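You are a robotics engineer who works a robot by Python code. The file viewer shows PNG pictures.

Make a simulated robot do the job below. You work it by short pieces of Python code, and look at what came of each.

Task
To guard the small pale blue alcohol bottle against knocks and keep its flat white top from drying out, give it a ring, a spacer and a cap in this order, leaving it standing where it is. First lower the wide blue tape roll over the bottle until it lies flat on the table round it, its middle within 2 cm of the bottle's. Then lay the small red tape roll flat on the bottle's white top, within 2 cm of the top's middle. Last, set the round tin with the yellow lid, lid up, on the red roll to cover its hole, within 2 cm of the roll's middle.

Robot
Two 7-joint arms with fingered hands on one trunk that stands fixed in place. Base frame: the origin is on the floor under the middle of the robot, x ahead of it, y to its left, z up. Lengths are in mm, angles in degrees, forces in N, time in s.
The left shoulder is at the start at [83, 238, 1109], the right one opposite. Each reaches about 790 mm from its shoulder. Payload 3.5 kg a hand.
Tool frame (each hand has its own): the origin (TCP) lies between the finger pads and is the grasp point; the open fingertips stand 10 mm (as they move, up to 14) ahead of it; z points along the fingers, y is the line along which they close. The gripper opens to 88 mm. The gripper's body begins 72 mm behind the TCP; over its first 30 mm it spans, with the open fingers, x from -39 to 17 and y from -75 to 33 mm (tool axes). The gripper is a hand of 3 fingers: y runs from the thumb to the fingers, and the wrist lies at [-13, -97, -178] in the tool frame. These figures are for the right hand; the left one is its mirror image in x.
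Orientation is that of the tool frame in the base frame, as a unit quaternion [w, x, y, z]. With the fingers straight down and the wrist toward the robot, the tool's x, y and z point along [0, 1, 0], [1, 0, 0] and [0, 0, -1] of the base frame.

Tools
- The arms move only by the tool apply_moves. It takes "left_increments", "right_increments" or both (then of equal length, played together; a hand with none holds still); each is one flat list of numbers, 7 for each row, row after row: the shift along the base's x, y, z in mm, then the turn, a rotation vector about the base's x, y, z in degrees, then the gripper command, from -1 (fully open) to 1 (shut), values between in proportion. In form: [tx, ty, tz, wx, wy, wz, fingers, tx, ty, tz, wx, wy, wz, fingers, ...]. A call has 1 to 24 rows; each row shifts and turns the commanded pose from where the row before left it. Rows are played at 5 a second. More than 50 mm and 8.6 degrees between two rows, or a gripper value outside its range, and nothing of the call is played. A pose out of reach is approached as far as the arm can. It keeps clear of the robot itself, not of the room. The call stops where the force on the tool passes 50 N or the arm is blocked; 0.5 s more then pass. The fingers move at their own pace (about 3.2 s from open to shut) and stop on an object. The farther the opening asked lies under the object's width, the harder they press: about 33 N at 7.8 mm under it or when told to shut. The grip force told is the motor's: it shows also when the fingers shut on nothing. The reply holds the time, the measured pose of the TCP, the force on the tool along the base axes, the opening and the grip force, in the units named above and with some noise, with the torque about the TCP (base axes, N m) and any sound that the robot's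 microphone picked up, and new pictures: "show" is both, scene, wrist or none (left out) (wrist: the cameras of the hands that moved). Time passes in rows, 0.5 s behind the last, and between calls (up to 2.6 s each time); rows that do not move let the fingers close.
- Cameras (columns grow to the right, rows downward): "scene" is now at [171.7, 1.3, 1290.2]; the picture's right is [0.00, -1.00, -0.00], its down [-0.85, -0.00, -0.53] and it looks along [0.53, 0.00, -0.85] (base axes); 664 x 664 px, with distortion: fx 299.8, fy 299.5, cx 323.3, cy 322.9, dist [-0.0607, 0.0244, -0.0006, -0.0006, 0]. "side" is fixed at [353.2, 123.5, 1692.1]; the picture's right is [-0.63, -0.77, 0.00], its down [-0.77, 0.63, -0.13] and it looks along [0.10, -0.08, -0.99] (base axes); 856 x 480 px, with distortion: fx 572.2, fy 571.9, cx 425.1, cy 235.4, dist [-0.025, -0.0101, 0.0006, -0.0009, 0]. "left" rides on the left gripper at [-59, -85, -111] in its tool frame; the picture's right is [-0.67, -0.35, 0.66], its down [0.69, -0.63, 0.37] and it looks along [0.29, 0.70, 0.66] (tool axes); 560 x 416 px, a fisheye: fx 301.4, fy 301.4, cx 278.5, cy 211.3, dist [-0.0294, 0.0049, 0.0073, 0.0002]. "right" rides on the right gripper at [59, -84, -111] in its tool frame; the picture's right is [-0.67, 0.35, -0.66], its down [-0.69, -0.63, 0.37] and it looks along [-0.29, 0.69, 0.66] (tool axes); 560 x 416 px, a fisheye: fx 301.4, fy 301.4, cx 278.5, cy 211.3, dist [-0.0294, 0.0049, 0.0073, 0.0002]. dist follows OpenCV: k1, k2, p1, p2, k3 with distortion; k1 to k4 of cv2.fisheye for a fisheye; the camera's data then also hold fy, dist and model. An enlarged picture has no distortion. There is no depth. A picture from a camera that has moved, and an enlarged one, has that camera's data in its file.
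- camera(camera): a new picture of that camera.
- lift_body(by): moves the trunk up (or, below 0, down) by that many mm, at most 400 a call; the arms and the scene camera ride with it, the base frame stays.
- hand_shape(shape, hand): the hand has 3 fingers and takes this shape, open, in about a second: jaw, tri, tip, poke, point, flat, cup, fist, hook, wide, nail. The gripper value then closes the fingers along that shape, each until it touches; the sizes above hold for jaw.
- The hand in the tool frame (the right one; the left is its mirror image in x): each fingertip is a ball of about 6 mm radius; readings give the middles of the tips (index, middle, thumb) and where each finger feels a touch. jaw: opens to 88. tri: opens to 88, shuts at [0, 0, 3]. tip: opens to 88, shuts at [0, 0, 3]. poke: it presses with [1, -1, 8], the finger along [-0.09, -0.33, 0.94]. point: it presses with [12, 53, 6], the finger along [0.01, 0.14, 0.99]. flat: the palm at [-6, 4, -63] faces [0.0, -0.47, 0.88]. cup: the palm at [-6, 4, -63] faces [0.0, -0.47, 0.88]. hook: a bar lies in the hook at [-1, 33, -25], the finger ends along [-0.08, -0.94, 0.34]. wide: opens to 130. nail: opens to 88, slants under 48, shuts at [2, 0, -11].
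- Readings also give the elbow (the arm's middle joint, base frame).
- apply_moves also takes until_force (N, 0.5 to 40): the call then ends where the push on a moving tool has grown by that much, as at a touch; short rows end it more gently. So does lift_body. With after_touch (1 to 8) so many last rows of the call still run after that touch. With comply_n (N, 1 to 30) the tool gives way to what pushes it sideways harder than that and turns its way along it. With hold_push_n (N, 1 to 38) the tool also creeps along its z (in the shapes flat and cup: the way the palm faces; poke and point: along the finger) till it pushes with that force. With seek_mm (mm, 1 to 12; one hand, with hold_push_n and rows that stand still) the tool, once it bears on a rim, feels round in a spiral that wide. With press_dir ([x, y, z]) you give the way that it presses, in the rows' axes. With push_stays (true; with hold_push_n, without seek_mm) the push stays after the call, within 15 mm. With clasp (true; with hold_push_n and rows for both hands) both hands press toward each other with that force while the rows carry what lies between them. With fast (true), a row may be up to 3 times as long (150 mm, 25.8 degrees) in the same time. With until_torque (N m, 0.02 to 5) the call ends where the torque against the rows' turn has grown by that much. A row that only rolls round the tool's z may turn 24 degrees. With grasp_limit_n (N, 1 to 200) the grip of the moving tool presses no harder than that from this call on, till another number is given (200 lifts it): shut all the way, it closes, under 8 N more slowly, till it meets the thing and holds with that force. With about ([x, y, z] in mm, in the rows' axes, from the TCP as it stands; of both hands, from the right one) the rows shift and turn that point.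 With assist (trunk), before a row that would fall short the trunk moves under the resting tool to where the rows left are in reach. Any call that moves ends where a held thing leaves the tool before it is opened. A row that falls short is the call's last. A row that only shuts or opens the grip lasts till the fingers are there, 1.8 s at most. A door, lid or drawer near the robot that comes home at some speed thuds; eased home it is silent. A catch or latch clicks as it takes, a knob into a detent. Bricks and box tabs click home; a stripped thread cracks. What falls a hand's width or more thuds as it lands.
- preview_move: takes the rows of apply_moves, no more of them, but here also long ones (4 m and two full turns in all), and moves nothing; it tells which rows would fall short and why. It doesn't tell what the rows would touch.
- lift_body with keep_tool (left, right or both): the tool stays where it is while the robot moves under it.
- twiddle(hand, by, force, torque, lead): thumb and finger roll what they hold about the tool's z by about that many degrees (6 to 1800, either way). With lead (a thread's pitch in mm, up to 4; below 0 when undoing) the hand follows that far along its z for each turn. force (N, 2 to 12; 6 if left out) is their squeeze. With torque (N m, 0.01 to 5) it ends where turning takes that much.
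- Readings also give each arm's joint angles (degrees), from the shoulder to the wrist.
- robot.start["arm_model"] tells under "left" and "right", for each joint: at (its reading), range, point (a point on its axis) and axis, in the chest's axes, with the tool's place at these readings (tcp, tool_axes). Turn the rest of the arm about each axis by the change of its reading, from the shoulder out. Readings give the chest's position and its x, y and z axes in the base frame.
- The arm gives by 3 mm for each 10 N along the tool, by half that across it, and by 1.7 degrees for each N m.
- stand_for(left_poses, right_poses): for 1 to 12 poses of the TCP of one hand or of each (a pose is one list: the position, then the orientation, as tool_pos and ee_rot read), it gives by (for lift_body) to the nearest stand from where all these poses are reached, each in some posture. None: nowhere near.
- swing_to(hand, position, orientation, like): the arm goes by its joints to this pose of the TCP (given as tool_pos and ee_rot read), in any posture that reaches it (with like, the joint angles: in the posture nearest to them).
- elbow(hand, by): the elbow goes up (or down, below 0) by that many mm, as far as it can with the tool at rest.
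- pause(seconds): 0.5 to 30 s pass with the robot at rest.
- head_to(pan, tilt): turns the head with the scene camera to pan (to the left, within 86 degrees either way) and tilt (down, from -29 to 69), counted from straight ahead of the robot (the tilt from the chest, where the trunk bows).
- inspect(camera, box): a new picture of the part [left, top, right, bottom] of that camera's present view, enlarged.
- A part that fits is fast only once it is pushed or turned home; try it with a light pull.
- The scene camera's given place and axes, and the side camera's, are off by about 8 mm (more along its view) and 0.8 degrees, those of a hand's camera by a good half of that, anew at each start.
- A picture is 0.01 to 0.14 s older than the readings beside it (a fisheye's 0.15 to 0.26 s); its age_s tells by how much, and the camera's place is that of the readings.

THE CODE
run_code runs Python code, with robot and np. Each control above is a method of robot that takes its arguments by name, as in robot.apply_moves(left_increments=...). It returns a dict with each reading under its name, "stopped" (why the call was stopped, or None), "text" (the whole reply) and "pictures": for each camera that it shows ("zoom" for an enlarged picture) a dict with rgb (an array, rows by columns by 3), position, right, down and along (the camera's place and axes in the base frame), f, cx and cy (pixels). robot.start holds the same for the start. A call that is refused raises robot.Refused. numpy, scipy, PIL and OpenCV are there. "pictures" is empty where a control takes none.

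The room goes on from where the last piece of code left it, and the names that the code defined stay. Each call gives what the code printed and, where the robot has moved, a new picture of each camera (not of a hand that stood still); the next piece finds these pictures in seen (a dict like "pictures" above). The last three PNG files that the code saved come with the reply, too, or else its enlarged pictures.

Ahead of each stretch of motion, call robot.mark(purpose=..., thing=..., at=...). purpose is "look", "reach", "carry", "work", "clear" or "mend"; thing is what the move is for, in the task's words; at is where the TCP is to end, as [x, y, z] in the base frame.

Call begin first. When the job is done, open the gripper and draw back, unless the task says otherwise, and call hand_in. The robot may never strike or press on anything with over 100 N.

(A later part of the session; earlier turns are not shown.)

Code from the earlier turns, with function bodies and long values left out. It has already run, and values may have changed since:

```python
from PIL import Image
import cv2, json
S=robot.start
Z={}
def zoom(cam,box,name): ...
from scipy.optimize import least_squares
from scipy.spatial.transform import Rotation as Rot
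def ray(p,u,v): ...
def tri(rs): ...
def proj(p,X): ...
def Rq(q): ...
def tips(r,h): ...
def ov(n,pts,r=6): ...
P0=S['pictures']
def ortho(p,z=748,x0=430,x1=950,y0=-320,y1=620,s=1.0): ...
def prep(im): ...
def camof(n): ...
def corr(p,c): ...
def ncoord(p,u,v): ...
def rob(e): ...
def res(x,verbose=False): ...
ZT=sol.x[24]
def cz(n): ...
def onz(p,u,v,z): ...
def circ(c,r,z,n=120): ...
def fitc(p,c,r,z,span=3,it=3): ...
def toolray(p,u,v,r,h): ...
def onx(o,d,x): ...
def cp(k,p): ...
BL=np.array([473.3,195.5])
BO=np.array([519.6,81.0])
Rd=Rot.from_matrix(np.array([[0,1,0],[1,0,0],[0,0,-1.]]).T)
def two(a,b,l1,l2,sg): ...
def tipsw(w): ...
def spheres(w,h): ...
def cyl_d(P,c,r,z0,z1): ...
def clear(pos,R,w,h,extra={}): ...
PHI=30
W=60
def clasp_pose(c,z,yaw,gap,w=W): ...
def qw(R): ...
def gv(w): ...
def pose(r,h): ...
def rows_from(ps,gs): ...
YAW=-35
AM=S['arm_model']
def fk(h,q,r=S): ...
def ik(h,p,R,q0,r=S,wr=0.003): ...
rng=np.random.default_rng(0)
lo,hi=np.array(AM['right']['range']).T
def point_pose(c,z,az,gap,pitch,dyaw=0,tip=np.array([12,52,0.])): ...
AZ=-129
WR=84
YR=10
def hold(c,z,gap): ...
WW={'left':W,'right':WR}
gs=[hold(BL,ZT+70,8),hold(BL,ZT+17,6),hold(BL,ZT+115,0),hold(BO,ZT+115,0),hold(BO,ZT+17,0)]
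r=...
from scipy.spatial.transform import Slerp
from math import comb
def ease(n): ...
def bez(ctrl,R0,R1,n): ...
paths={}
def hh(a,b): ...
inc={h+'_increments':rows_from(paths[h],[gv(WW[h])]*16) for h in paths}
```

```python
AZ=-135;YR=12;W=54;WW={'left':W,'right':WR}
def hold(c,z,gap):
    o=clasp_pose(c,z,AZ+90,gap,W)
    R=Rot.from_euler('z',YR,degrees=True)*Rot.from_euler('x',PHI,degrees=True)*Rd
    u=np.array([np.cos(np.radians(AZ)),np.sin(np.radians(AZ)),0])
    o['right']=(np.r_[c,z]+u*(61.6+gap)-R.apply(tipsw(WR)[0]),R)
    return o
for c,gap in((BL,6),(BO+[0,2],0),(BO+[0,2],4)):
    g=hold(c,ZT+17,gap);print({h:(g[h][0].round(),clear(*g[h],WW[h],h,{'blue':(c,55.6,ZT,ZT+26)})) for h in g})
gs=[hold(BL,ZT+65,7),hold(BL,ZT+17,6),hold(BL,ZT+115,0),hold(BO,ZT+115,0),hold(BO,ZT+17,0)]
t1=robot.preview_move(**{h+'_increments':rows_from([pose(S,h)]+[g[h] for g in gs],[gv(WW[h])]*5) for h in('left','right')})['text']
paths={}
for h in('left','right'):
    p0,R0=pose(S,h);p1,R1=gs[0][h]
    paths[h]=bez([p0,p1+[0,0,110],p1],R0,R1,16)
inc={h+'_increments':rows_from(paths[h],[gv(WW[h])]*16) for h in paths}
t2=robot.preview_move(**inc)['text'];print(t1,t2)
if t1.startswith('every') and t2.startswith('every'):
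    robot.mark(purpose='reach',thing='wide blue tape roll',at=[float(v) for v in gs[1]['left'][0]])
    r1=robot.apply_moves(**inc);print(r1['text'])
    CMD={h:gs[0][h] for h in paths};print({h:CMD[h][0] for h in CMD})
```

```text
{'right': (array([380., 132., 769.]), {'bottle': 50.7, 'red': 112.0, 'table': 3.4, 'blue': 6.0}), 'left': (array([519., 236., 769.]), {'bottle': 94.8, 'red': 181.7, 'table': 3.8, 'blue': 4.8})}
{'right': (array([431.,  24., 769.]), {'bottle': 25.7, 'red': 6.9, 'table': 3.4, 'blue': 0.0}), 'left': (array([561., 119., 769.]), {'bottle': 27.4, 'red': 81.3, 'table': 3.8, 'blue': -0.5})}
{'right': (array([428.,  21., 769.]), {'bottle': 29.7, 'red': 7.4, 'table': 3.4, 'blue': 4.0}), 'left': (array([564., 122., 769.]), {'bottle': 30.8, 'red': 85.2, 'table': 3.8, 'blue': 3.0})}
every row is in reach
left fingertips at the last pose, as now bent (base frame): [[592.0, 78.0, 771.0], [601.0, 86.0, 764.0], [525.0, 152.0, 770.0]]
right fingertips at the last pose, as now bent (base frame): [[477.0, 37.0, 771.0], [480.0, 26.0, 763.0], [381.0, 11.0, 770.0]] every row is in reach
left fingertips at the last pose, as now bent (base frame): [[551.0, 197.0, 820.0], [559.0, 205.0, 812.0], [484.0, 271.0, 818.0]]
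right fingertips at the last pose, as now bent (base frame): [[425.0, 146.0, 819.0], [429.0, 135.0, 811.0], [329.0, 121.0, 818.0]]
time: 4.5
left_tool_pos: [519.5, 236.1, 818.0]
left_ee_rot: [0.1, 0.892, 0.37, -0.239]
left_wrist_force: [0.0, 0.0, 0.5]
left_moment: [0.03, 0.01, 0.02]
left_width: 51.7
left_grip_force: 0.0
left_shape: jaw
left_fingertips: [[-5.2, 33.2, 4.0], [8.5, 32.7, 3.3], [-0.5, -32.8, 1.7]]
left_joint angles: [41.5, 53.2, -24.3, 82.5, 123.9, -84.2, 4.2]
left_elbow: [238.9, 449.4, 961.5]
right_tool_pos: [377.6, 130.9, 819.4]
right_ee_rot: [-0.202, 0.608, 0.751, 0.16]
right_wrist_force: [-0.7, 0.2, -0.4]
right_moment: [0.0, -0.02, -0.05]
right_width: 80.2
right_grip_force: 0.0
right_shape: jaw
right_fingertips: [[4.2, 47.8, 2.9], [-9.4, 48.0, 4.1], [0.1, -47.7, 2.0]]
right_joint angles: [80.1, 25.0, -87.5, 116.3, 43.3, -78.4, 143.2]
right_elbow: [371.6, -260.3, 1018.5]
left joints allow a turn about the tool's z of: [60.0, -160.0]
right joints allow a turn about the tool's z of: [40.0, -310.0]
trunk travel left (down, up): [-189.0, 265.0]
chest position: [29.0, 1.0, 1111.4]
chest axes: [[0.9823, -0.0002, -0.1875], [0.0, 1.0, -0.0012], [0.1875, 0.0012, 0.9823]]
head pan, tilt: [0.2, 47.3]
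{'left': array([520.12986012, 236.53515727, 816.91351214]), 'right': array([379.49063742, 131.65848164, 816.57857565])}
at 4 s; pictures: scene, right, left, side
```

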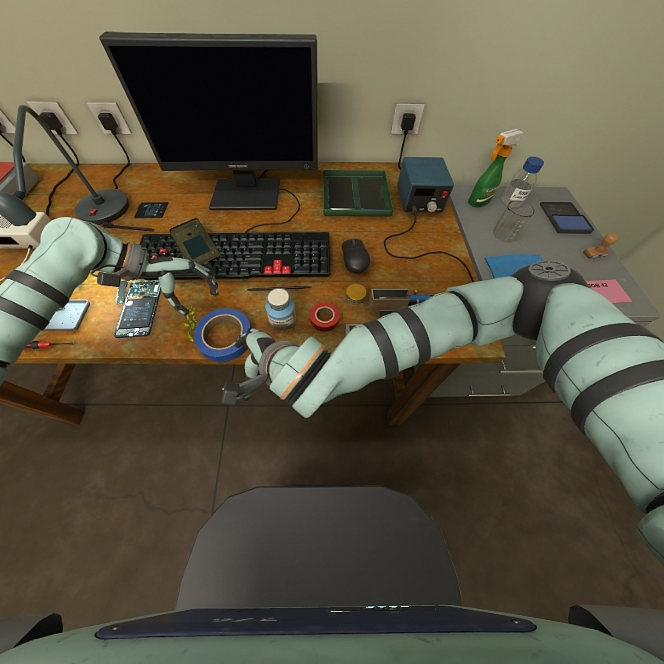

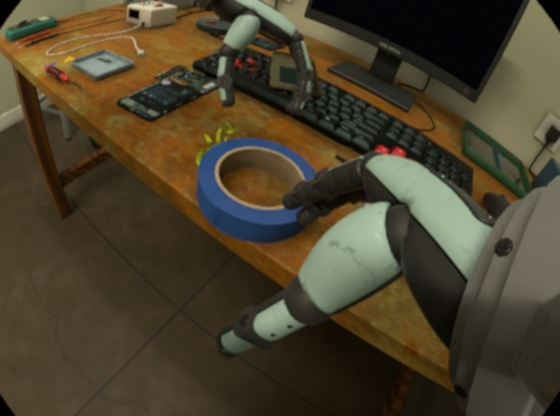

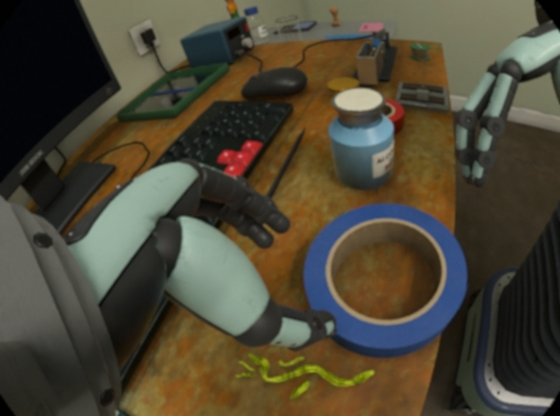

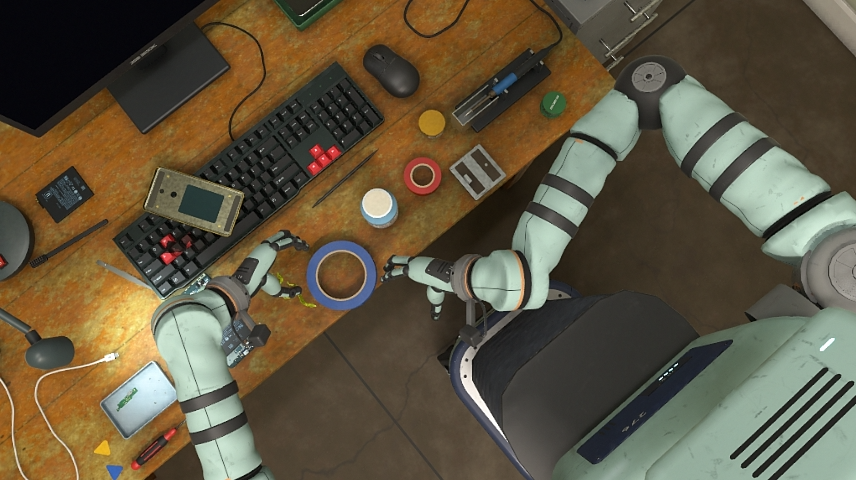

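```python
P1=dict(seen)
rr=robot.camera(camera='left');print(rr['text'])
def draw(p,circs,pts=(),s=2):
    im=cv2.resize(p['rgb'],None,fx=s,fy=s,interpolation=cv2.INTER_CUBIC)
    for c,r,z in circs:
        for u,v in proj(p,circ(c,r,z,60)): cv2.circle(im,(int(round((u+.5)*s-.5)),int(round((v+.5)*s-.5))),1,(255,255,0),-1)
    for X_ in pts:
        u,v=proj(p,X_)[0];cv2.circle(im,(int((u+.5)*s),int((v+.5)*s)),int(s*6*p['f']/np.linalg.norm(X_-p['position'])),(255,0,255),1)
    return im
cs=[(BL,55.6,ZT+27),(BL,40.7,ZT+27),(BL,55.6,ZT),(BO,23,ZT+77),(BO,28.5,ZT)]
tp=np.vstack([tips(r1,'left'),tips(r1,'right')])
Image.fromarray(draw(cp('left',P1['left']),cs,tp)).save('a.png')
Image.fromarray(draw(cp('right',P1['right']),cs,tp)).save('b.png')
def zq(cam,box,name):
    Z[name]=robot.inspect(camera=cam,box=box)['pictures']['zoom'];return cz(name)
Image.fromarray(draw(zq('side',[270,220,450,325],'sdC'),cs,tp,1)).save('c.png')
print(P1['right']['position'],P1['left']['position'],P1['scene']['position'])
```

```text
taken
[297.7 110.4 943.5] [463.9 297.8 944.8] [ 172.2    1.9 1290.9]
at 4 s; pictures: a.png, b.png, c.png
```

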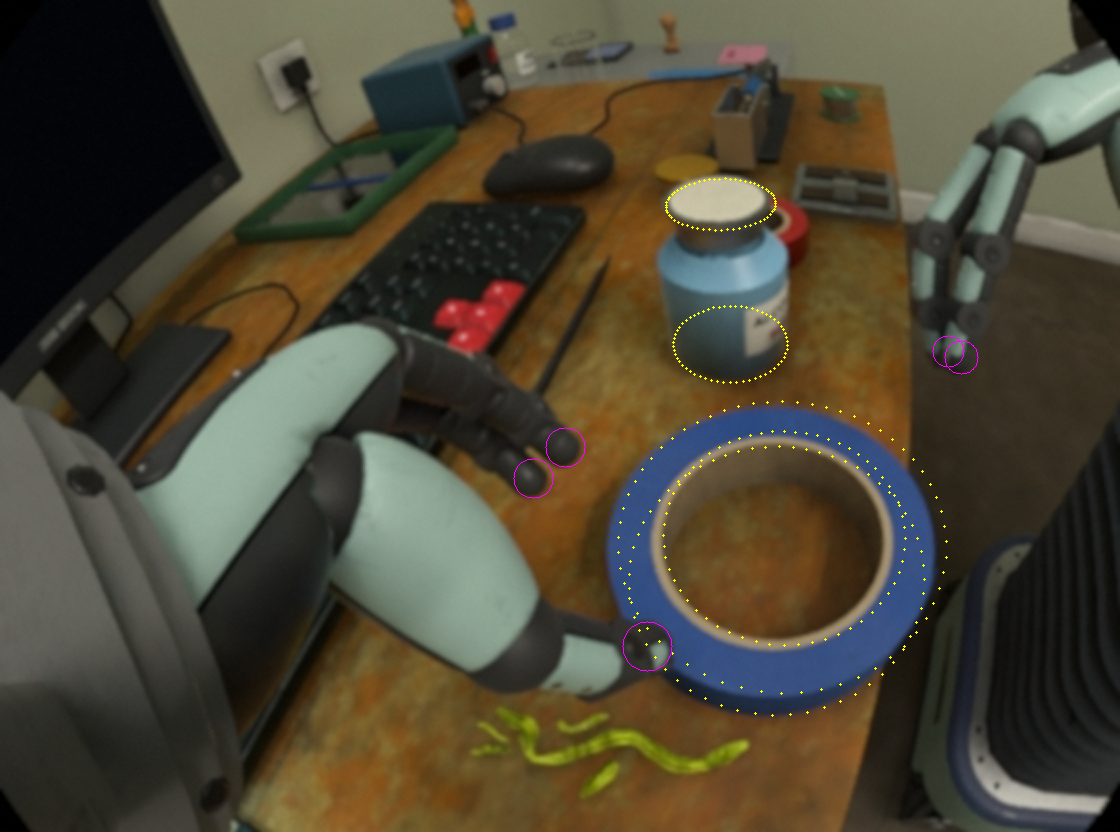

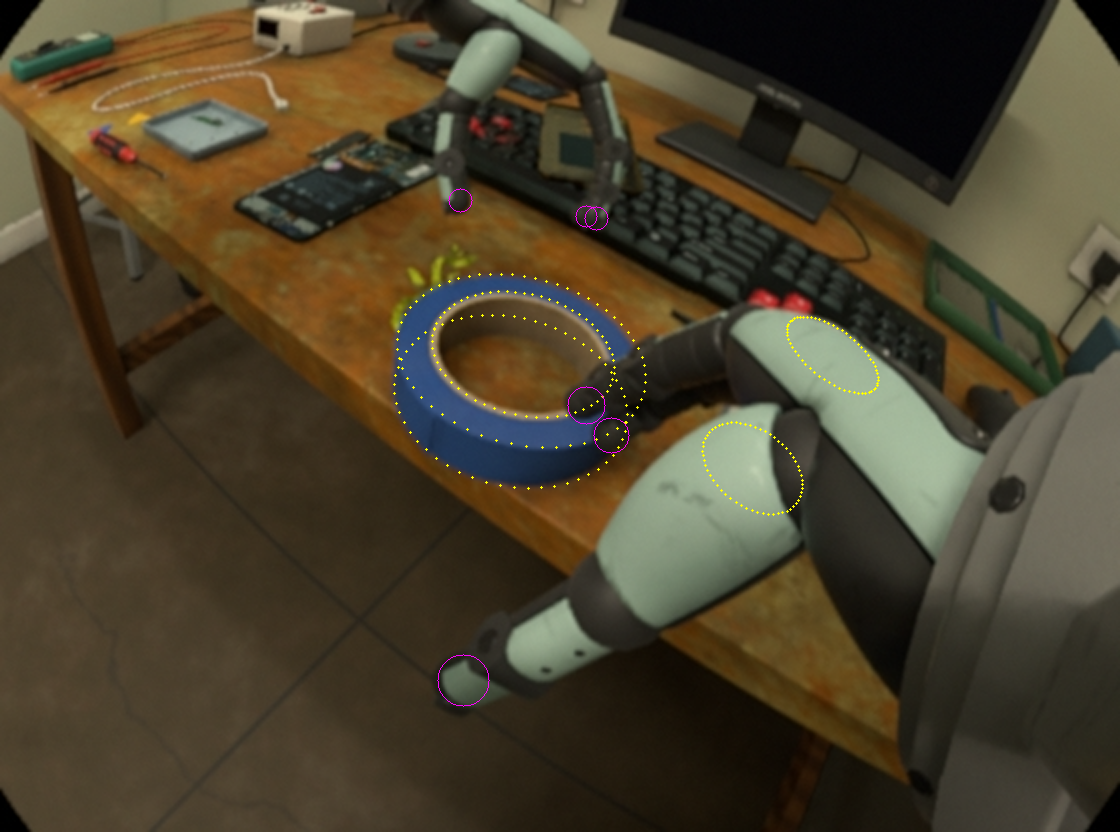

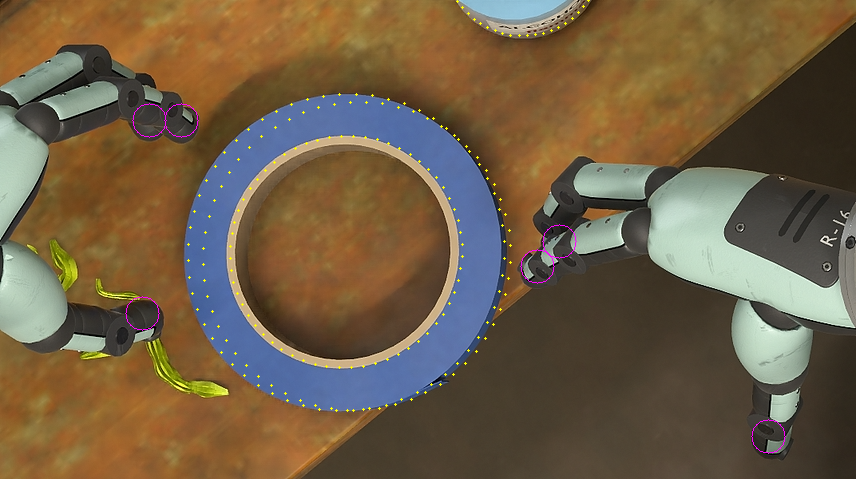

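```python
def camM(p): return np.stack([p['right'],p['down'],p['along']],1)
HC={}
for h in('left','right'):
    p,R=pose(S,h);HC[h]=(R.inv().apply(P0[h]['position']-p),R.inv()*Rot.from_matrix(camM(P0[h])))
def tool_now(h,n=4):
    ps=[];Rs=[]
    for i in range(n):
        c=robot.camera(camera=h)['pictures'][h];R=Rot.from_matrix(camM(c))*HC[h][1].inv();Rs.append(R);ps.append(c['position']-R.apply(HC[h][0]))
    return np.mean(ps,0),Rot.concatenate(Rs).mean()
for h in('left','right'):
    p,R=tool_now(h);print(h,p.round(1),(p-CMD[h][0]).round(1),np.degrees((R*CMD[h][1].inv()).as_rotvec()).round(2))
for z in(779,777,775,773):
    print(z,[fitc(p,BL+[1,0],55.6,z,span=3) for p in(cp('left',P1['left']),cp('right',P1['right']),cz('sdC'),cz('scA'))])
```

```text
left [519.7 235.9 819.2] [-0.5 -0.6  2.2] [-0.19  0.02  0.17]
right [377.  132.2 817.6] [-2.5  0.5  1. ] [-0.1   0.23 -0.16]
779 [(array([476.8, 198.5]), np.float64(109.9), 0.18), (array([470.9, 195.6]), np.float64(110.2), 0.37), (array([474. , 196.6]), np.float64(111.3), 0.02), (array([472.6, 195.1]), np.float64(111.1), 0.07)]
777 [(array([477. , 197.3]), np.float64(111.2), 0.18), (array([473. , 196.7]), np.float64(111.5), 0.38), (array([474.3, 196.7]), np.float64(111.6), 0.03), (array([473.8, 195.9]), np.float64(111.5), 0.07)]
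775 [(array([477.1, 196.1]), np.float64(112.5), 0.18), (array([475.1, 197.6]), np.float64(112.7), 0.38), (array([474.6, 196.9]), np.float64(111.8), 0.03), (array([475. , 196.7]), np.float64(111.9), 0.07)]
773 [(array([477.2, 194.9]), np.float64(113.8), 0.18), (array([477.2, 198.6]), np.float64(114.0), 0.42), (array([474.8, 197. ]), np.float64(112.1), 0.02), (array([476.1, 197.4]), np.float64(112.4), 0.06)]
at 4 s; pictures: none, as the robot has not moved
```

```python
ZT0=ZT;ZT=749.8
BL=np.array([475.0,196.8]);BO=np.array([520.6,81.3]);RD=np.array([520.1,-9.0]);TN=np.array([580.5,-78.7])
cur={h:tool_now(h) for h in('left','right')}
g=hold(BL,ZT+16.5,2.0);gm=hold(BL,ZT+18,8)
paths={h:bez([cur[h][0],gm[h][0],g[h][0]],cur[h][1],g[h][1],7) for h in cur}
inc={h+'_increments':rows_from(paths[h],[gv(WW[h])]*7) for h in paths}
def brief(r,hs=('left','right')):
    print('t',r.get('time'),'stopped',r['stopped'])
    print('\n'.join(l for l in r['text'].split('\n') if not any(l.startswith(k) for k in('time','trunk','chest axes','head','left_shape','right_shape','left joints','right joints')) and not any(l.startswith(h) for h in('left','right') if h not in hs)))
r2=robot.apply_moves(**inc);brief(r2)
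for h in cur: T=tips(r2,h);print(h,g[h][0].round(1),T.round(1),(np.linalg.norm(T[:,:2]-BL,axis=1)-61.8).round(1))
Image.fromarray(zq('side',[270,220,450,325],'sdC')['rgb']).save('c.png')
```

```text
t 6.5 stopped None
left_tool_pos: [518.1, 234.3, 765.4]
left_ee_rot: [0.096, 0.894, 0.367, -0.24]
left_wrist_force: [-0.7, -0.7, 0.5]
left_moment: [0.0, 0.02, 0.01]
left_width: 51.7
left_grip_force: 0.0
left_fingertips: [[-5.2, 33.2, 4.0], [8.5, 32.7, 3.3], [-0.5, -32.8, 1.7]]
left_joint angles: [39.6, 48.2, -25.1, 76.2, 120.4, -82.3, -3.0]
left_elbow: [241.3, 433.3, 938.1]
right_tool_pos: [385.5, 135.2, 766.3]
right_ee_rot: [-0.201, 0.607, 0.751, 0.166]
right_wrist_force: [0.0, 0.5, -0.1]
right_moment: [0.01, 0.04, 0.0]
right_width: 80.2
right_grip_force: 0.1
right_fingertips: [[4.2, 47.8, 2.9], [-9.4, 48.0, 4.1], [0.1, -47.7, 2.0]]
right_joint angles: [75.1, 22.3, -91.0, 108.4, 33.8, -71.2, 141.2]
right_elbow: [361.7, -256.6, 984.4]
chest position: [29.1, 1.1, 1111.2]
left [518.3 234.3 766.3] [[536.8 206.1 764.4]
 [545.1 215.  758.1]
 [494.2 256.8 764.3]] [ 0.7 10.6  1.2]
right [384.7 136.5 766. ] [[431.2 150.1 766.2]
 [433.8 139.3 758.3]
 [338.6 126.3 764.4]] [ 2.2  9.  91.7]
at 6 s; pictures: scene, right, left, side, c.png
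```

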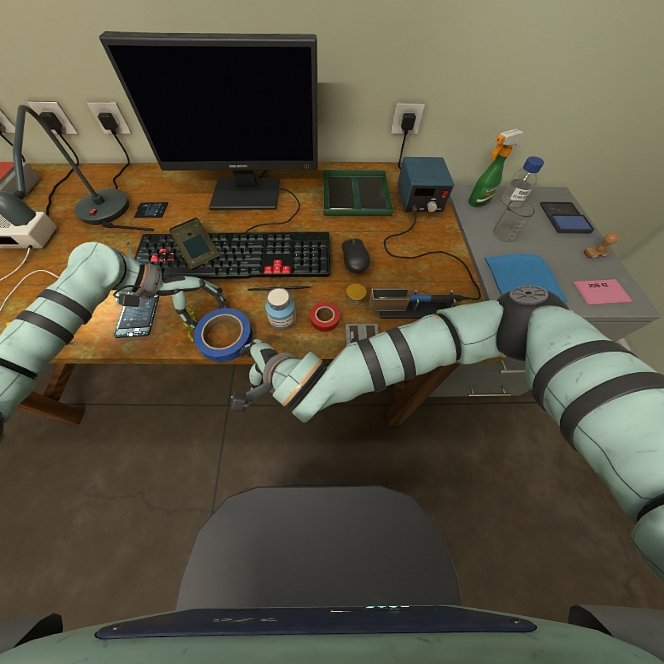

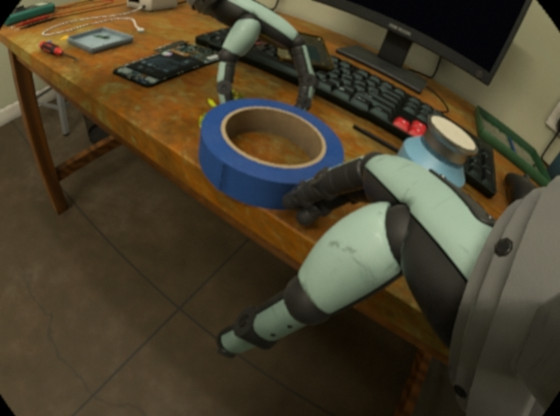

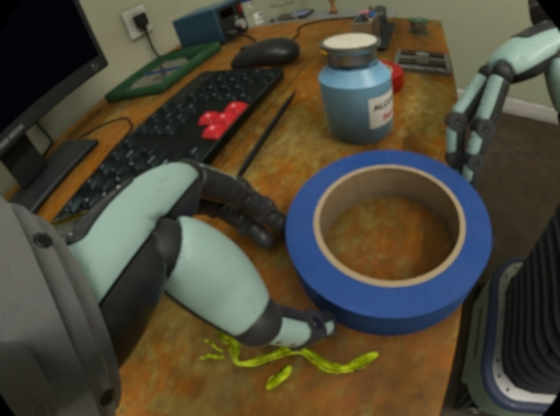

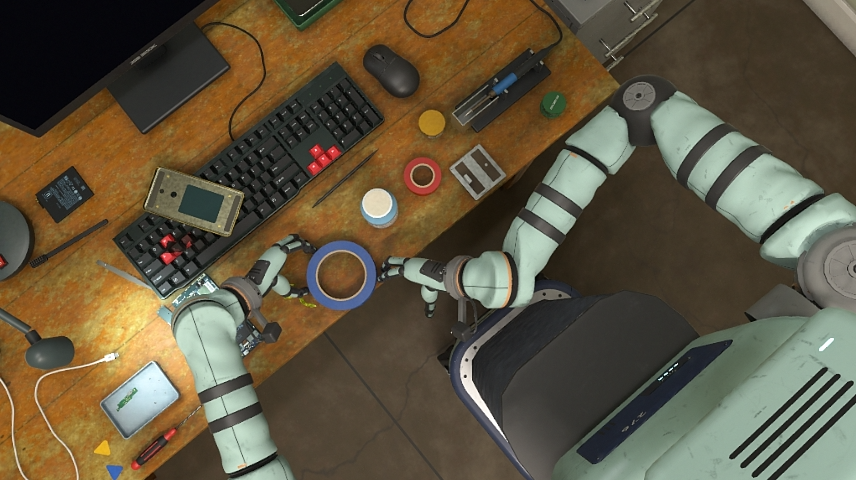

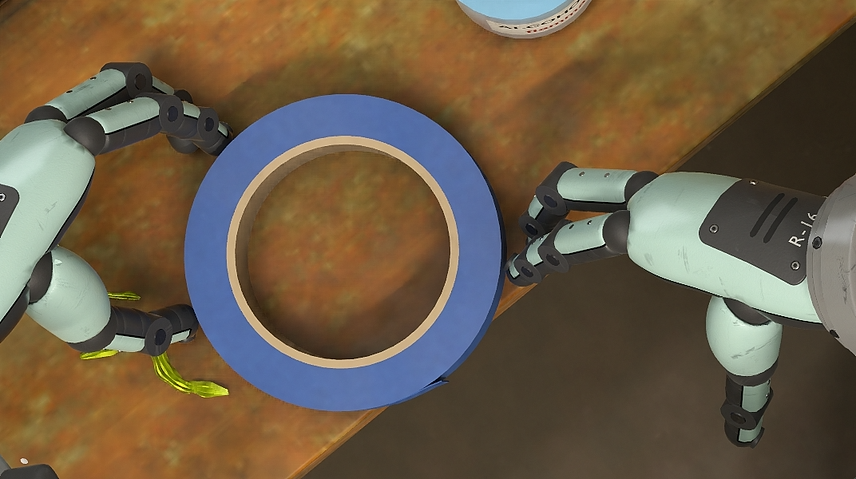

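```python
def both(rows):
    return {h+'_increments':[float(v) for d in rows for v in (*d,0,0,0,gv(WW[h]))] for h in('left','right')}
ab=[float(v) for v in np.r_[BL,ZT+15]-np.array(r2['right_tool_pos'])]
r3=robot.apply_moves(**both([[0,0,0]]*6),clasp=True,hold_push_n=7,about=ab);brief(r3)
for h in cur: T=tips(r3,h);print(h,T.round(1),(np.linalg.norm(T[:,:2]-BL,axis=1)-61.8).round(1),tool_now(h)[0].round(1))
p=zq('side',[270,220,450,325],'sdC');Image.fromarray(p['rgb']).save('c.png');print(fitc(p,BL,55.8,776))
```

```text
t 8.2 stopped None
left_tool_pos: [513.5, 232.4, 766.1]
left_ee_rot: [0.096, 0.893, 0.368, -0.239]
left_wrist_force: [3.1, 2.4, -0.3]
left_mean force: [1.65, 0.95, 0.37]
left_moment: [-0.02, -0.01, 0.06]
left_width: 54.9
left_grip_force: 11.1
left_fingertips: [[-3.9, 33.5, 3.1], [8.4, 32.6, 2.9], [0.4, -33.2, 2.9]]
left_touch: [[-7.2, 30.3, 5.1], -, [-3.1, -31.0, 5.1]]
left_joint angles: [38.8, 48.7, -25.2, 78.2, 119.8, -81.5, -2.1]
left_elbow: [238.8, 435.0, 938.2]
right_tool_pos: [391.5, 139.5, 765.6]
right_ee_rot: [-0.201, 0.607, 0.751, 0.166]
right_wrist_force: [-5.0, -2.6, 1.2]
right_mean force: [-1.71, -1.54, 0.34]
right_moment: [0.01, -0.03, -0.02]
right_width: 81.6
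right_grip_force: 0.0
right_fingertips: [[5.0, 43.5, 3.6], [-9.4, 48.0, 4.1], [0.1, -47.7, 2.0]]
right_touch: [[8.3, 49.1, 8.1], -, -]
right_joint angles: [75.4, 21.8, -90.8, 107.0, 34.1, -70.3, 140.4]
right_elbow: [361.2, -254.4, 987.5]
chest position: [29.0, 1.1, 1111.2]
left [[533.6 205.1 765.2]
 [540.6 213.4 759.3]
 [489.3 255.2 763.5]] [-2.6  5.8 -1.6] [513.7 232.7 764.7]
right [[432.8 154.6 765.2]
 [439.8 143.6 757.6]
 [344.6 130.6 763.7]] [-2.1  2.  84.4] [389.3 140.5 765.1]
(array([474.6, 197.6]), np.float64(111.7), 0.02)
at 8 s; pictures: scene, right, left, side, c.png
```

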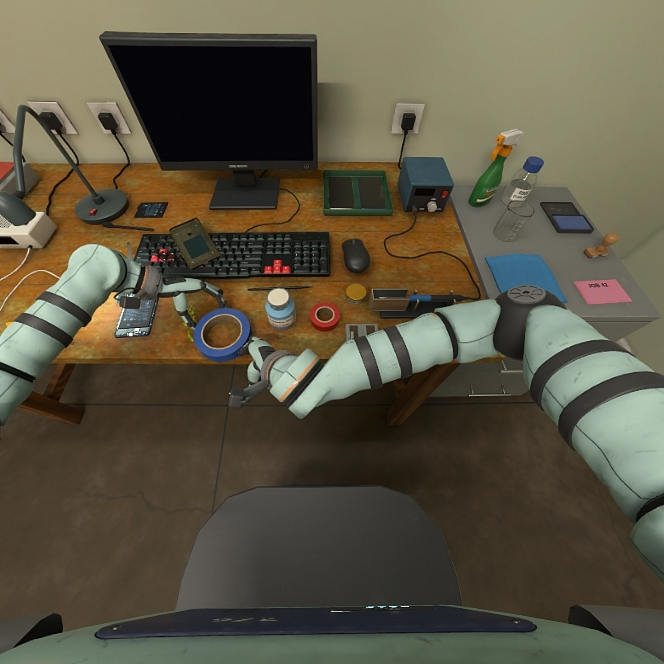

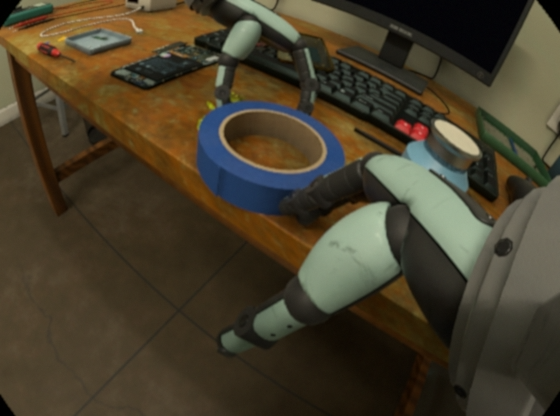

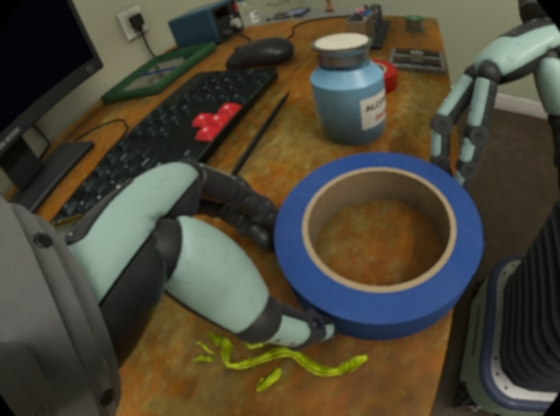

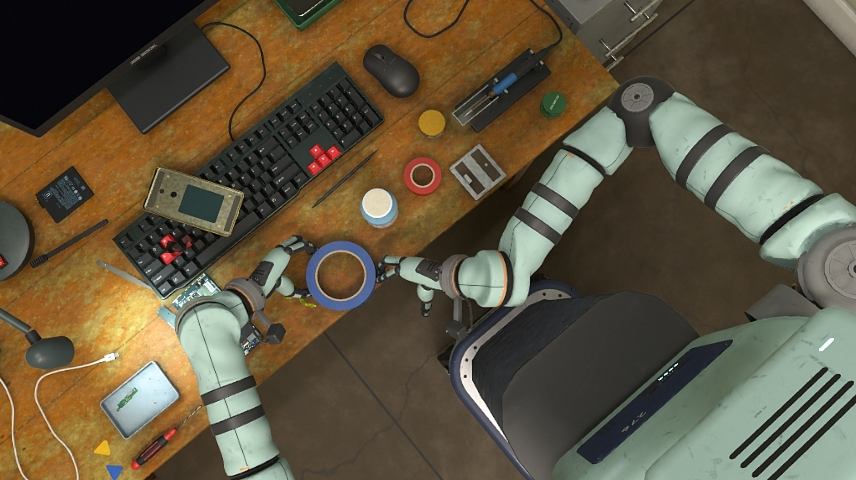

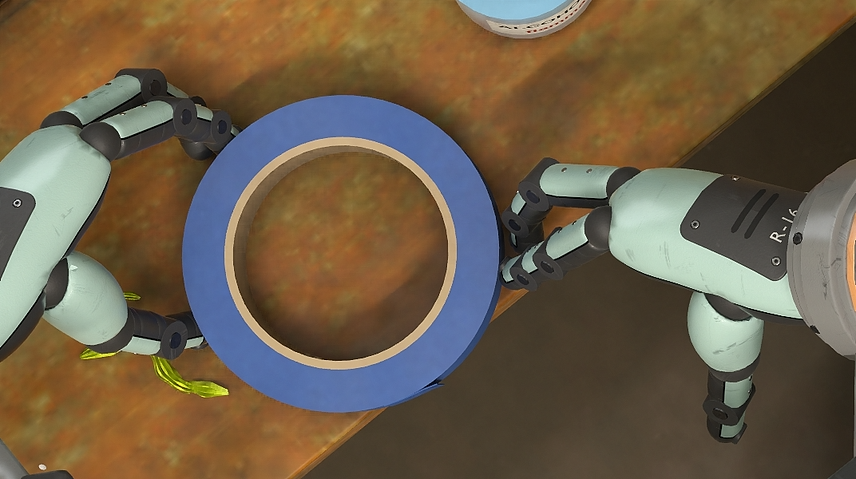

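```python
offR=np.r_[BL,ZT+15]-np.array(r3['right_tool_pos']);ab=[float(v) for v in offR]
robot.mark(purpose='carry',thing='wide blue tape roll',at=[float(v) for v in np.array(r3['left_tool_pos'])+np.r_[BO+[0,2]-BL,0]])
r4=robot.apply_moves(**both([[0,0,z] for z in (1,3,5,7,8,6)]),clasp=True,hold_push_n=7,about=ab);brief(r4)
for h in cur: T=tips(r4,h);print(h,T.round(1),(np.linalg.norm(T[:,:2]-BL,axis=1)-61.8).round(1),tool_now(h)[0].round(1))
p=zq('side',[270,220,450,325],'sdC');Image.fromarray(p['rgb']).save('c.png')
q=zq('scene',[170,270,310,380],'scC');Image.fromarray(q['rgb']).save('b.png')
for z in(802,804,806):print(z,fitc(p,BL,55.8,z,4),fitc(q,BL,55.8,z,4))
```

```text
t 9.9 stopped None
left_tool_pos: [514.6, 232.0, 795.2]
left_ee_rot: [0.095, 0.893, 0.371, -0.237]
left_wrist_force: [8.2, 6.0, -0.3]
left_moment: [0.0, -0.03, 0.17]
left_width: 48.1
left_grip_force: 0.6
left_fingertips: [[-2.9, 31.4, 2.5], [9.3, 29.0, 4.0], [2.8, -30.5, 2.4]]
left_touch: [[-5.9, 31.4, 6.3], -, [-2.2, -27.7, 4.1]]
left_joint angles: [39.9, 51.6, -24.9, 81.8, 121.6, -82.6, 2.1]
left_elbow: [235.1, 447.3, 951.4]
right_tool_pos: [390.4, 139.1, 795.7]
right_ee_rot: [-0.203, 0.608, 0.75, 0.164]
right_wrist_force: [-7.4, -5.5, -0.7]
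right_moment: [-0.03, -0.02, -0.1]
right_width: 81.0
right_grip_force: 0.0
right_fingertips: [[5.4, 46.8, 2.8], [-9.4, 48.0, 4.1], [0.1, -47.7, 2.0]]
right_touch: [[8.7, 52.5, 6.9], -, -]
right_joint angles: [77.7, 23.2, -88.1, 110.9, 39.2, -74.0, 140.3]
right_elbow: [367.1, -258.7, 1002.1]
chest position: [29.3, 1.2, 1111.1]
left [[534.2 207.2 794.3]
 [539.4 215.9 787. ]
 [493.9 254.5 791.9]] [-1.7  5.4 -1.1] [514.7 232.8 795.2]
right [[434.9 154.7 796. ]
 [438.6 143.1 787.4]
 [343.5 130.3 794.1]] [-3.7  3.1 85.6] [387.4 139.8 794.7]
802 (array([476.5, 199.5]), np.float64(112.1), 0.05) (array([478.3, 200.2]), np.float64(112.1), 0.19)
804 (array([476.3, 199.3]), np.float64(111.8), 0.05) (array([477. , 199.4]), np.float64(111.7), 0.21)
806 (array([476. , 199.1]), np.float64(111.6), 0.05) (array([475.8, 198.6]), np.float64(111.2), 0.22)
at 10 s; pictures: scene, right, left, side, c.png, b.png
```

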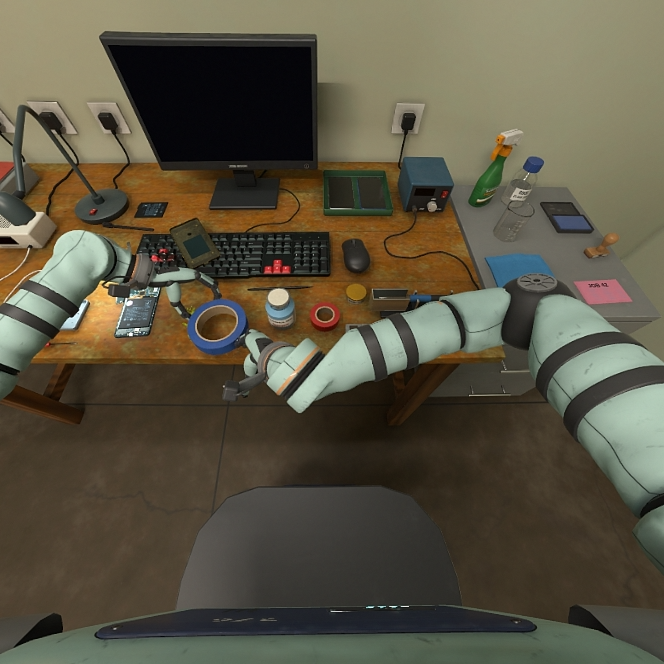

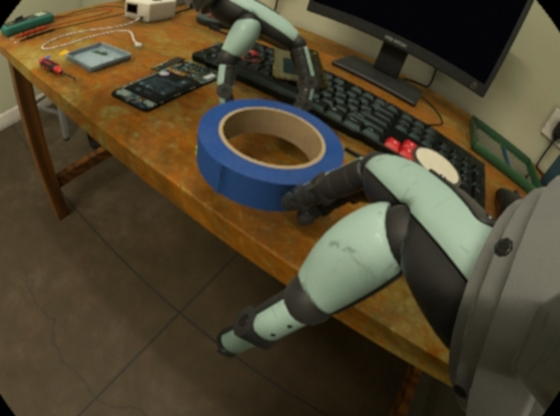

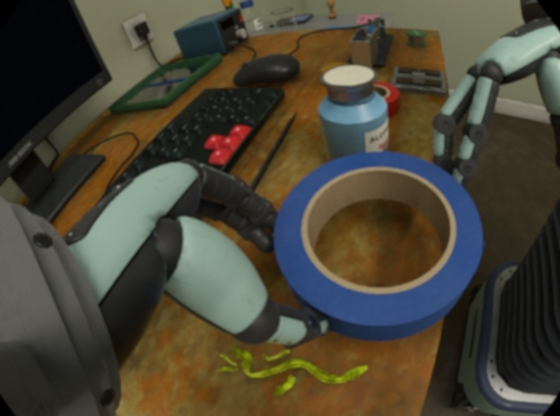

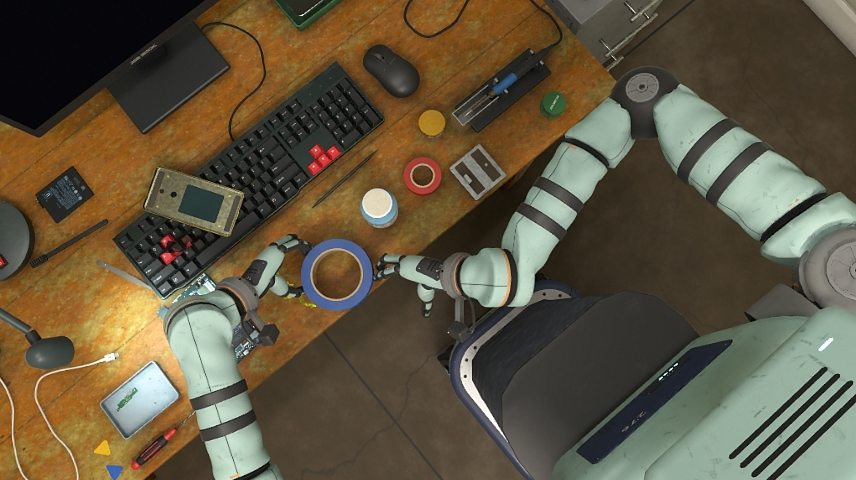

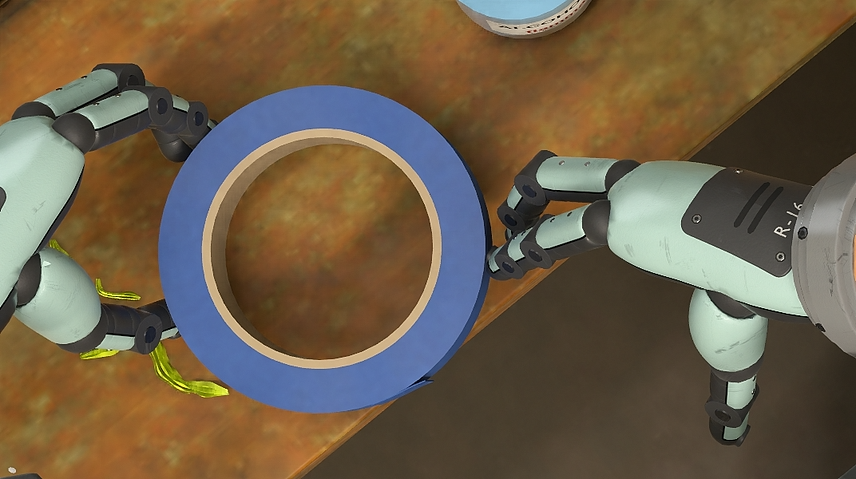

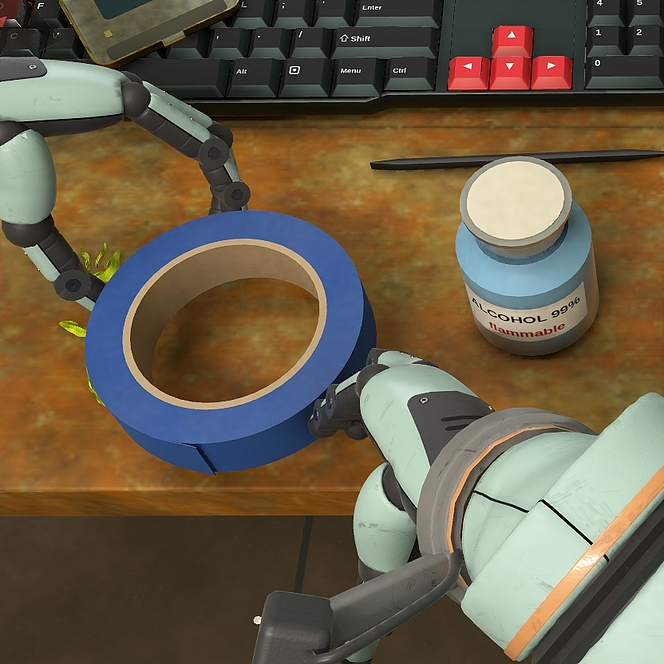

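```python
c0=np.array([476.5,199.1]);TG=BO+[0,2.5];d=TG-c0
I=Rot.identity()
pp=bez([[0,0,0],[0,0,80],[*(d*0.1),85],[*d,68]],I,I,16)
for p,_ in pp:
    c=c0+p[:2];zb=779+p[2]
    cl=np.hypot(max(np.linalg.norm(c-BO)-55.8-28.5,0),max(zb-826,0))
    print(p.round(),round(cl),[clear(pose(r4,h)[0]+p,pose(r4,h)[1],WW[h],h)['bottle'] for h in cur],end=' | ')
rows=[b[0]-a[0] for a,b in zip(pp,pp[1:])]
t=robot.preview_move(**both(rows+[[0,0,-100]]))['text'];print(t)
if t.startswith('every'):
    r5=robot.apply_moves(**both(rows),clasp=True,hold_push_n=7,about=ab);brief(r5)
    for h in cur: print(h,tips(r5,h).round(1),tool_now(h)[0].round(1))
    p=zq('side',[290,150,470,255],'sdC');Image.fromarray(p['rgb']).save('c.png')
    q=zq('scene',[210,235,350,355],'scC');Image.fromarray(q['rgb']).save('b.png')
    for z in(870,873,876):print(z,fitc(p,TG,55.8,z,6,4),fitc(q,TG,55.8,z,6,4))
    print(fitc(p,BO,23,826))
```

```text
[0. 0. 0.] 41 [90.0, 46.6] | [ 0. -0.  2.] 41 [90.0, 46.9] | [ 0. -0.  7.] 41 [89.9, 48.3] | [ 0. -0. 15.] 41 [89.8, 51.2] | [ 0. -1. 27.] 41 [90.3, 53.2] | [ 1. -2. 40.] 39 [91.9, 57.3] | [ 2. -6. 55.] 36 [92.6, 63.0] | [  6. -16.  68.] 33 [88.2, 64.5] | [ 12. -31.  75.] 29 [78.8, 58.4] | [ 18. -48.  76.] 29 [68.1, 50.5] | [ 24. -63.  75.] 28 [58.8, 44.5] | [ 30. -78.  74.] 27 [51.8, 41.3] | [ 35. -91.  72.] 25 [47.4, 40.7] | [  39. -101.   70.] 23 [45.2, 41.9] | [  42. -109.   69.] 22 [44.4, 43.8] | [  43. -114.   68.] 21 [44.4, 45.3] | [  44. -115.   68.] 21 [44.3, 45.6] | every row is in reach
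left fingertips at the last pose, as now bent (base frame): [[577.0, 90.0, 762.0], [582.0, 99.0, 755.0], [537.0, 138.0, 760.0]]
right fingertips at the last pose, as now bent (base frame): [[480.0, 40.0, 764.0], [484.0, 29.0, 757.0], [389.0, 15.0, 762.0]]
t 13.6 stopped None
left_tool_pos: [558.6, 117.9, 862.8]
left_ee_rot: [0.095, 0.893, 0.37, -0.239]
left_wrist_force: [5.5, 3.4, -0.1]
left_moment: [0.01, -0.01, 0.09]
left_width: 48.3
left_grip_force: 0.4
left_fingertips: [[-4.0, 32.1, 3.1], [9.3, 29.0, 4.0], [0.7, -30.4, 2.0]]
left_touch: [[-7.1, 30.9, 5.3], -, [-3.0, -29.5, 5.3]]
left_joint angles: [57.1, 43.5, -33.6, 80.8, 115.2, -81.0, 18.3]
left_elbow: [308.7, 387.5, 976.6]
right_tool_pos: [433.3, 24.2, 863.7]
right_ee_rot: [-0.202, 0.608, 0.75, 0.164]
right_wrist_force: [-4.9, -3.9, -1.0]
right_moment: [0.01, 0.07, -0.1]
right_width: 81.9
right_grip_force: 0.0
right_fingertips: [[5.4, 46.8, 2.8], [-9.4, 48.0, 4.1], [0.1, -47.7, 2.0]]
right_touch: [[7.6, 53.0, 6.4], -, -]
right_joint angles: [78.7, 49.2, -80.0, 125.7, 49.0, -64.7, 126.0]
right_elbow: [348.0, -376.9, 1062.4]
chest position: [31.0, 0.8, 1110.2]
left [[577.7  91.6 861.9]
 [583.3 101.7 854.5]
 [536.9 139.2 860.9]] [559.1 118.4 863.6]
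right [[477.8  39.8 864. ]
 [481.5  28.2 855.4]
 [386.4  15.4 862. ]] [431.6  24.1 863.2]
870 (array([521.1,  83.2]), np.float64(112.2), 0.07) (array([523.7,  83.7]), np.float64(112.5), 0.25)
873 (array([520.5,  83.4]), np.float64(111.8), 0.07) (array([521.3,  83.1]), np.float64(111.7), 0.25)
876 (array([519.9,  83.5]), np.float64(111.4), 0.06) (array([518.8,  82.5]), np.float64(110.9), 0.23)
(array([519.7,  81. ]), np.float64(46.1), 0.05)
at 14 s; pictures: scene, right, left, side, c.png, b.png
```

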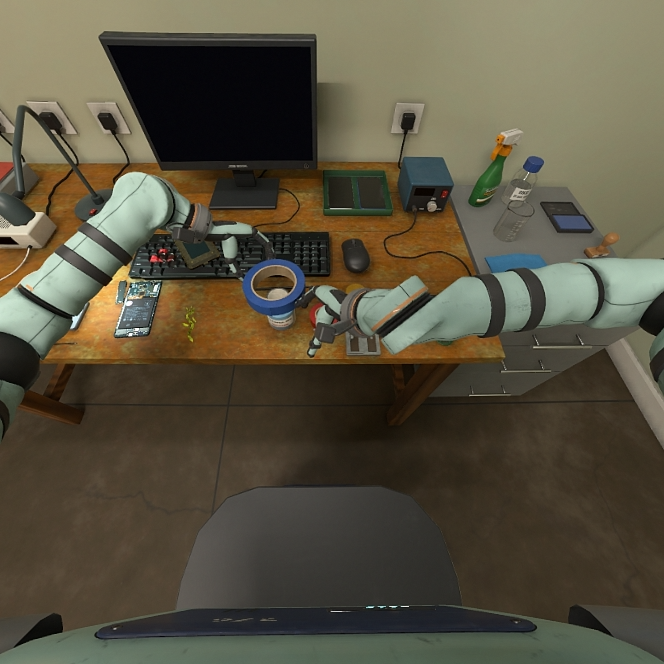

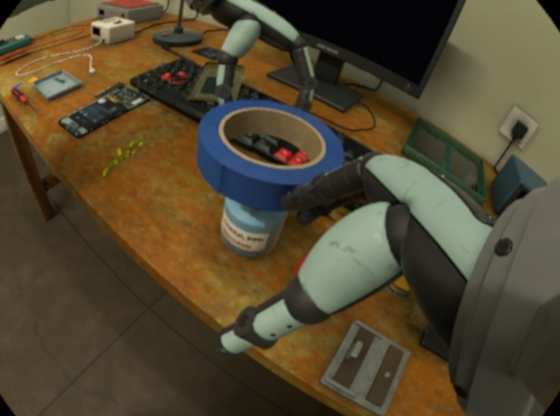

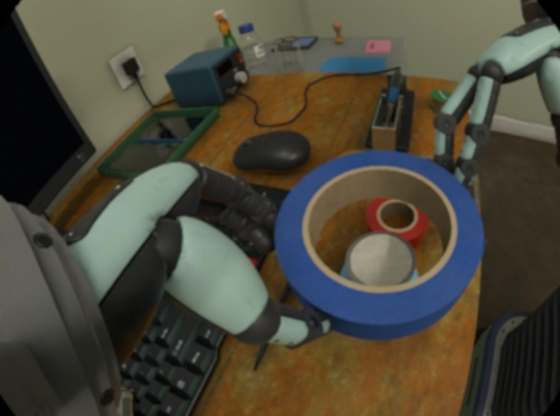

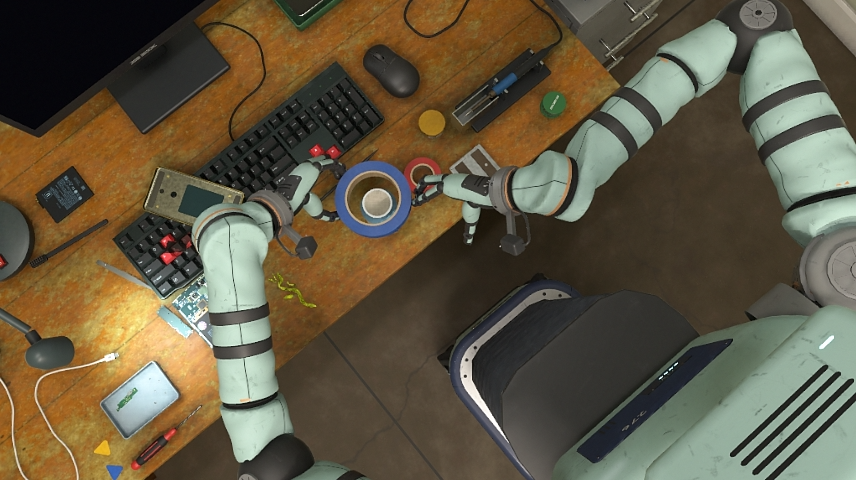

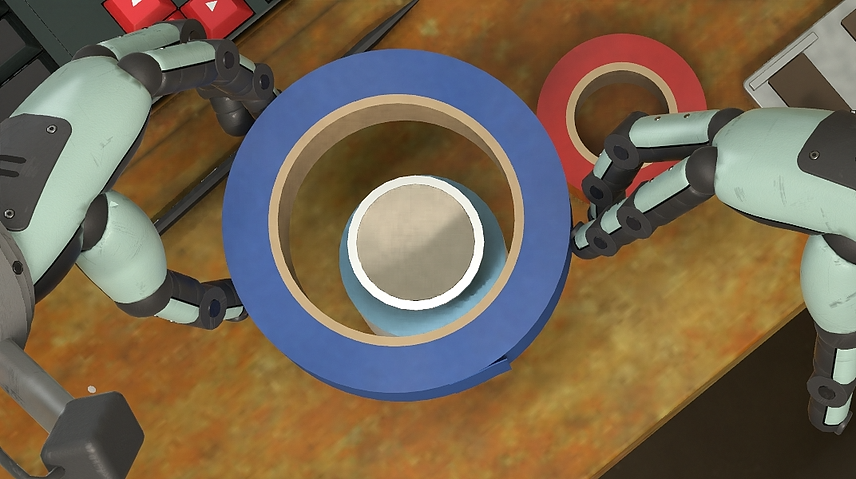

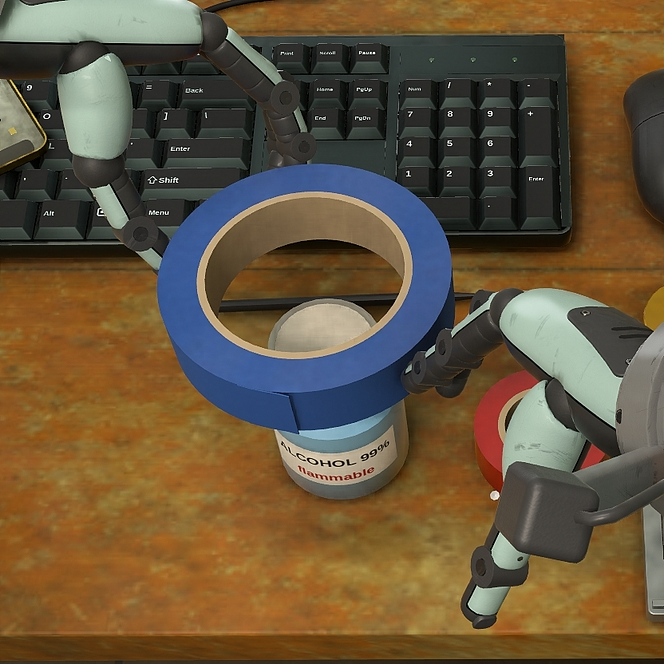

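```python
dz=np.array([2,4,5,5,5,5,5,5,5,5,5,5,5,5,5,5,5,5,4,3,2.5,2,1]);print(dz.sum())
rows=[[0,0,-z] for z in dz]
try:
    r6=robot.apply_moves(**both(rows),clasp=True,hold_push_n=7,about=ab,until_force=4)
except robot.Refused as e:
    print('refused',e)
    r6=robot.apply_moves(**both(rows),clasp=True,hold_push_n=7,about=ab)
brief(r6)
for h in cur: print(h,tips(r6,h).round(1),tool_now(h)[0].round(1))
p=zq('side',[290,150,470,255],'sdC');Image.fromarray(p['rgb']).save('c.png')
q=zq('scene',[210,255,350,365],'scC');Image.fromarray(q['rgb']).save('b.png')
for z in(774,776,778):print(z,fitc(p,TG,55.8,z,6,4),fitc(q,TG,55.8,z,6,4))
print(fitc(p,BO,23,826))
```

```text
98.5
t 17.9 stopped stopped in row 19 (left hand): the force on the tool changed by as much as was asked; the commanded pose now lies on the row's line, as far along as the tool got
left_tool_pos: [554.7, 115.1, 780.8]
left_ee_rot: [0.095, 0.894, 0.367, -0.239]
left_wrist_force: [3.8, 3.0, 0.2]
left_moment: [-0.01, -0.01, -0.01]
left_width: 48.4
left_grip_force: 0.5
left_fingertips: [[-5.2, 31.2, 3.2], [9.3, 29.0, 4.0], [2.6, -32.7, 1.6]]
left_touch: [[-8.6, 29.1, 5.2], -, [-1.8, -30.3, 4.8]]
left_joint angles: [51.3, 37.4, -34.0, 73.2, 110.1, -75.7, 6.7]
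left_elbow: [296.0, 369.8, 939.1]
right_tool_pos: [437.4, 25.9, 780.1]
right_ee_rot: [-0.201, 0.61, 0.749, 0.163]
right_wrist_force: [-3.0, -3.3, -0.6]
right_moment: [-0.05, 0.02, -0.11]
right_width: 80.1
right_grip_force: 0.1
right_fingertips: [[3.8, 38.3, 5.0], [-9.1, 48.2, 2.7], [0.1, -47.7, 2.0]]
right_touch: [[8.4, 42.9, 4.6], [-6.0, 51.2, 10.3], -]
right_joint angles: [67.4, 43.5, -82.0, 116.1, 35.5, -58.5, 122.3]
right_elbow: [330.7, -370.7, 998.7]
chest position: [30.7, 0.8, 1110.3]
stopped in row 19 (left hand): the force on the tool changed by as much as was asked; the commanded pose now lies on the row's line, as far along as the tool got
left [[572.2  88.6 780.4]
 [579.3  98.7 772.5]
 [532.8 139.4 778.3]] [556.3 115.4 780.2]
right [[473.7  39.3 777.6]
 [485.9  29.3 773.2]
 [390.5  17.3 778.5]] [436.1  27.  778.9]
774 (array([516.5,  82.6]), np.float64(113.7), 0.12) (array([523.1,  84.9]), np.float64(116.9), 0.68)
776 (array([516.2,  82.7]), np.float64(113.5), 0.12) (array([521.8,  84.7]), np.float64(116.4), 0.64)
778 (array([515.8,  82.8]), np.float64(113.3), 0.12) (array([520.4,  84.4]), np.float64(115.9), 0.64)
(array([519.8,  81. ]), np.float64(46.0), 0.08)
at 18 s; pictures: scene, right, left, side, c.png, b.png
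```

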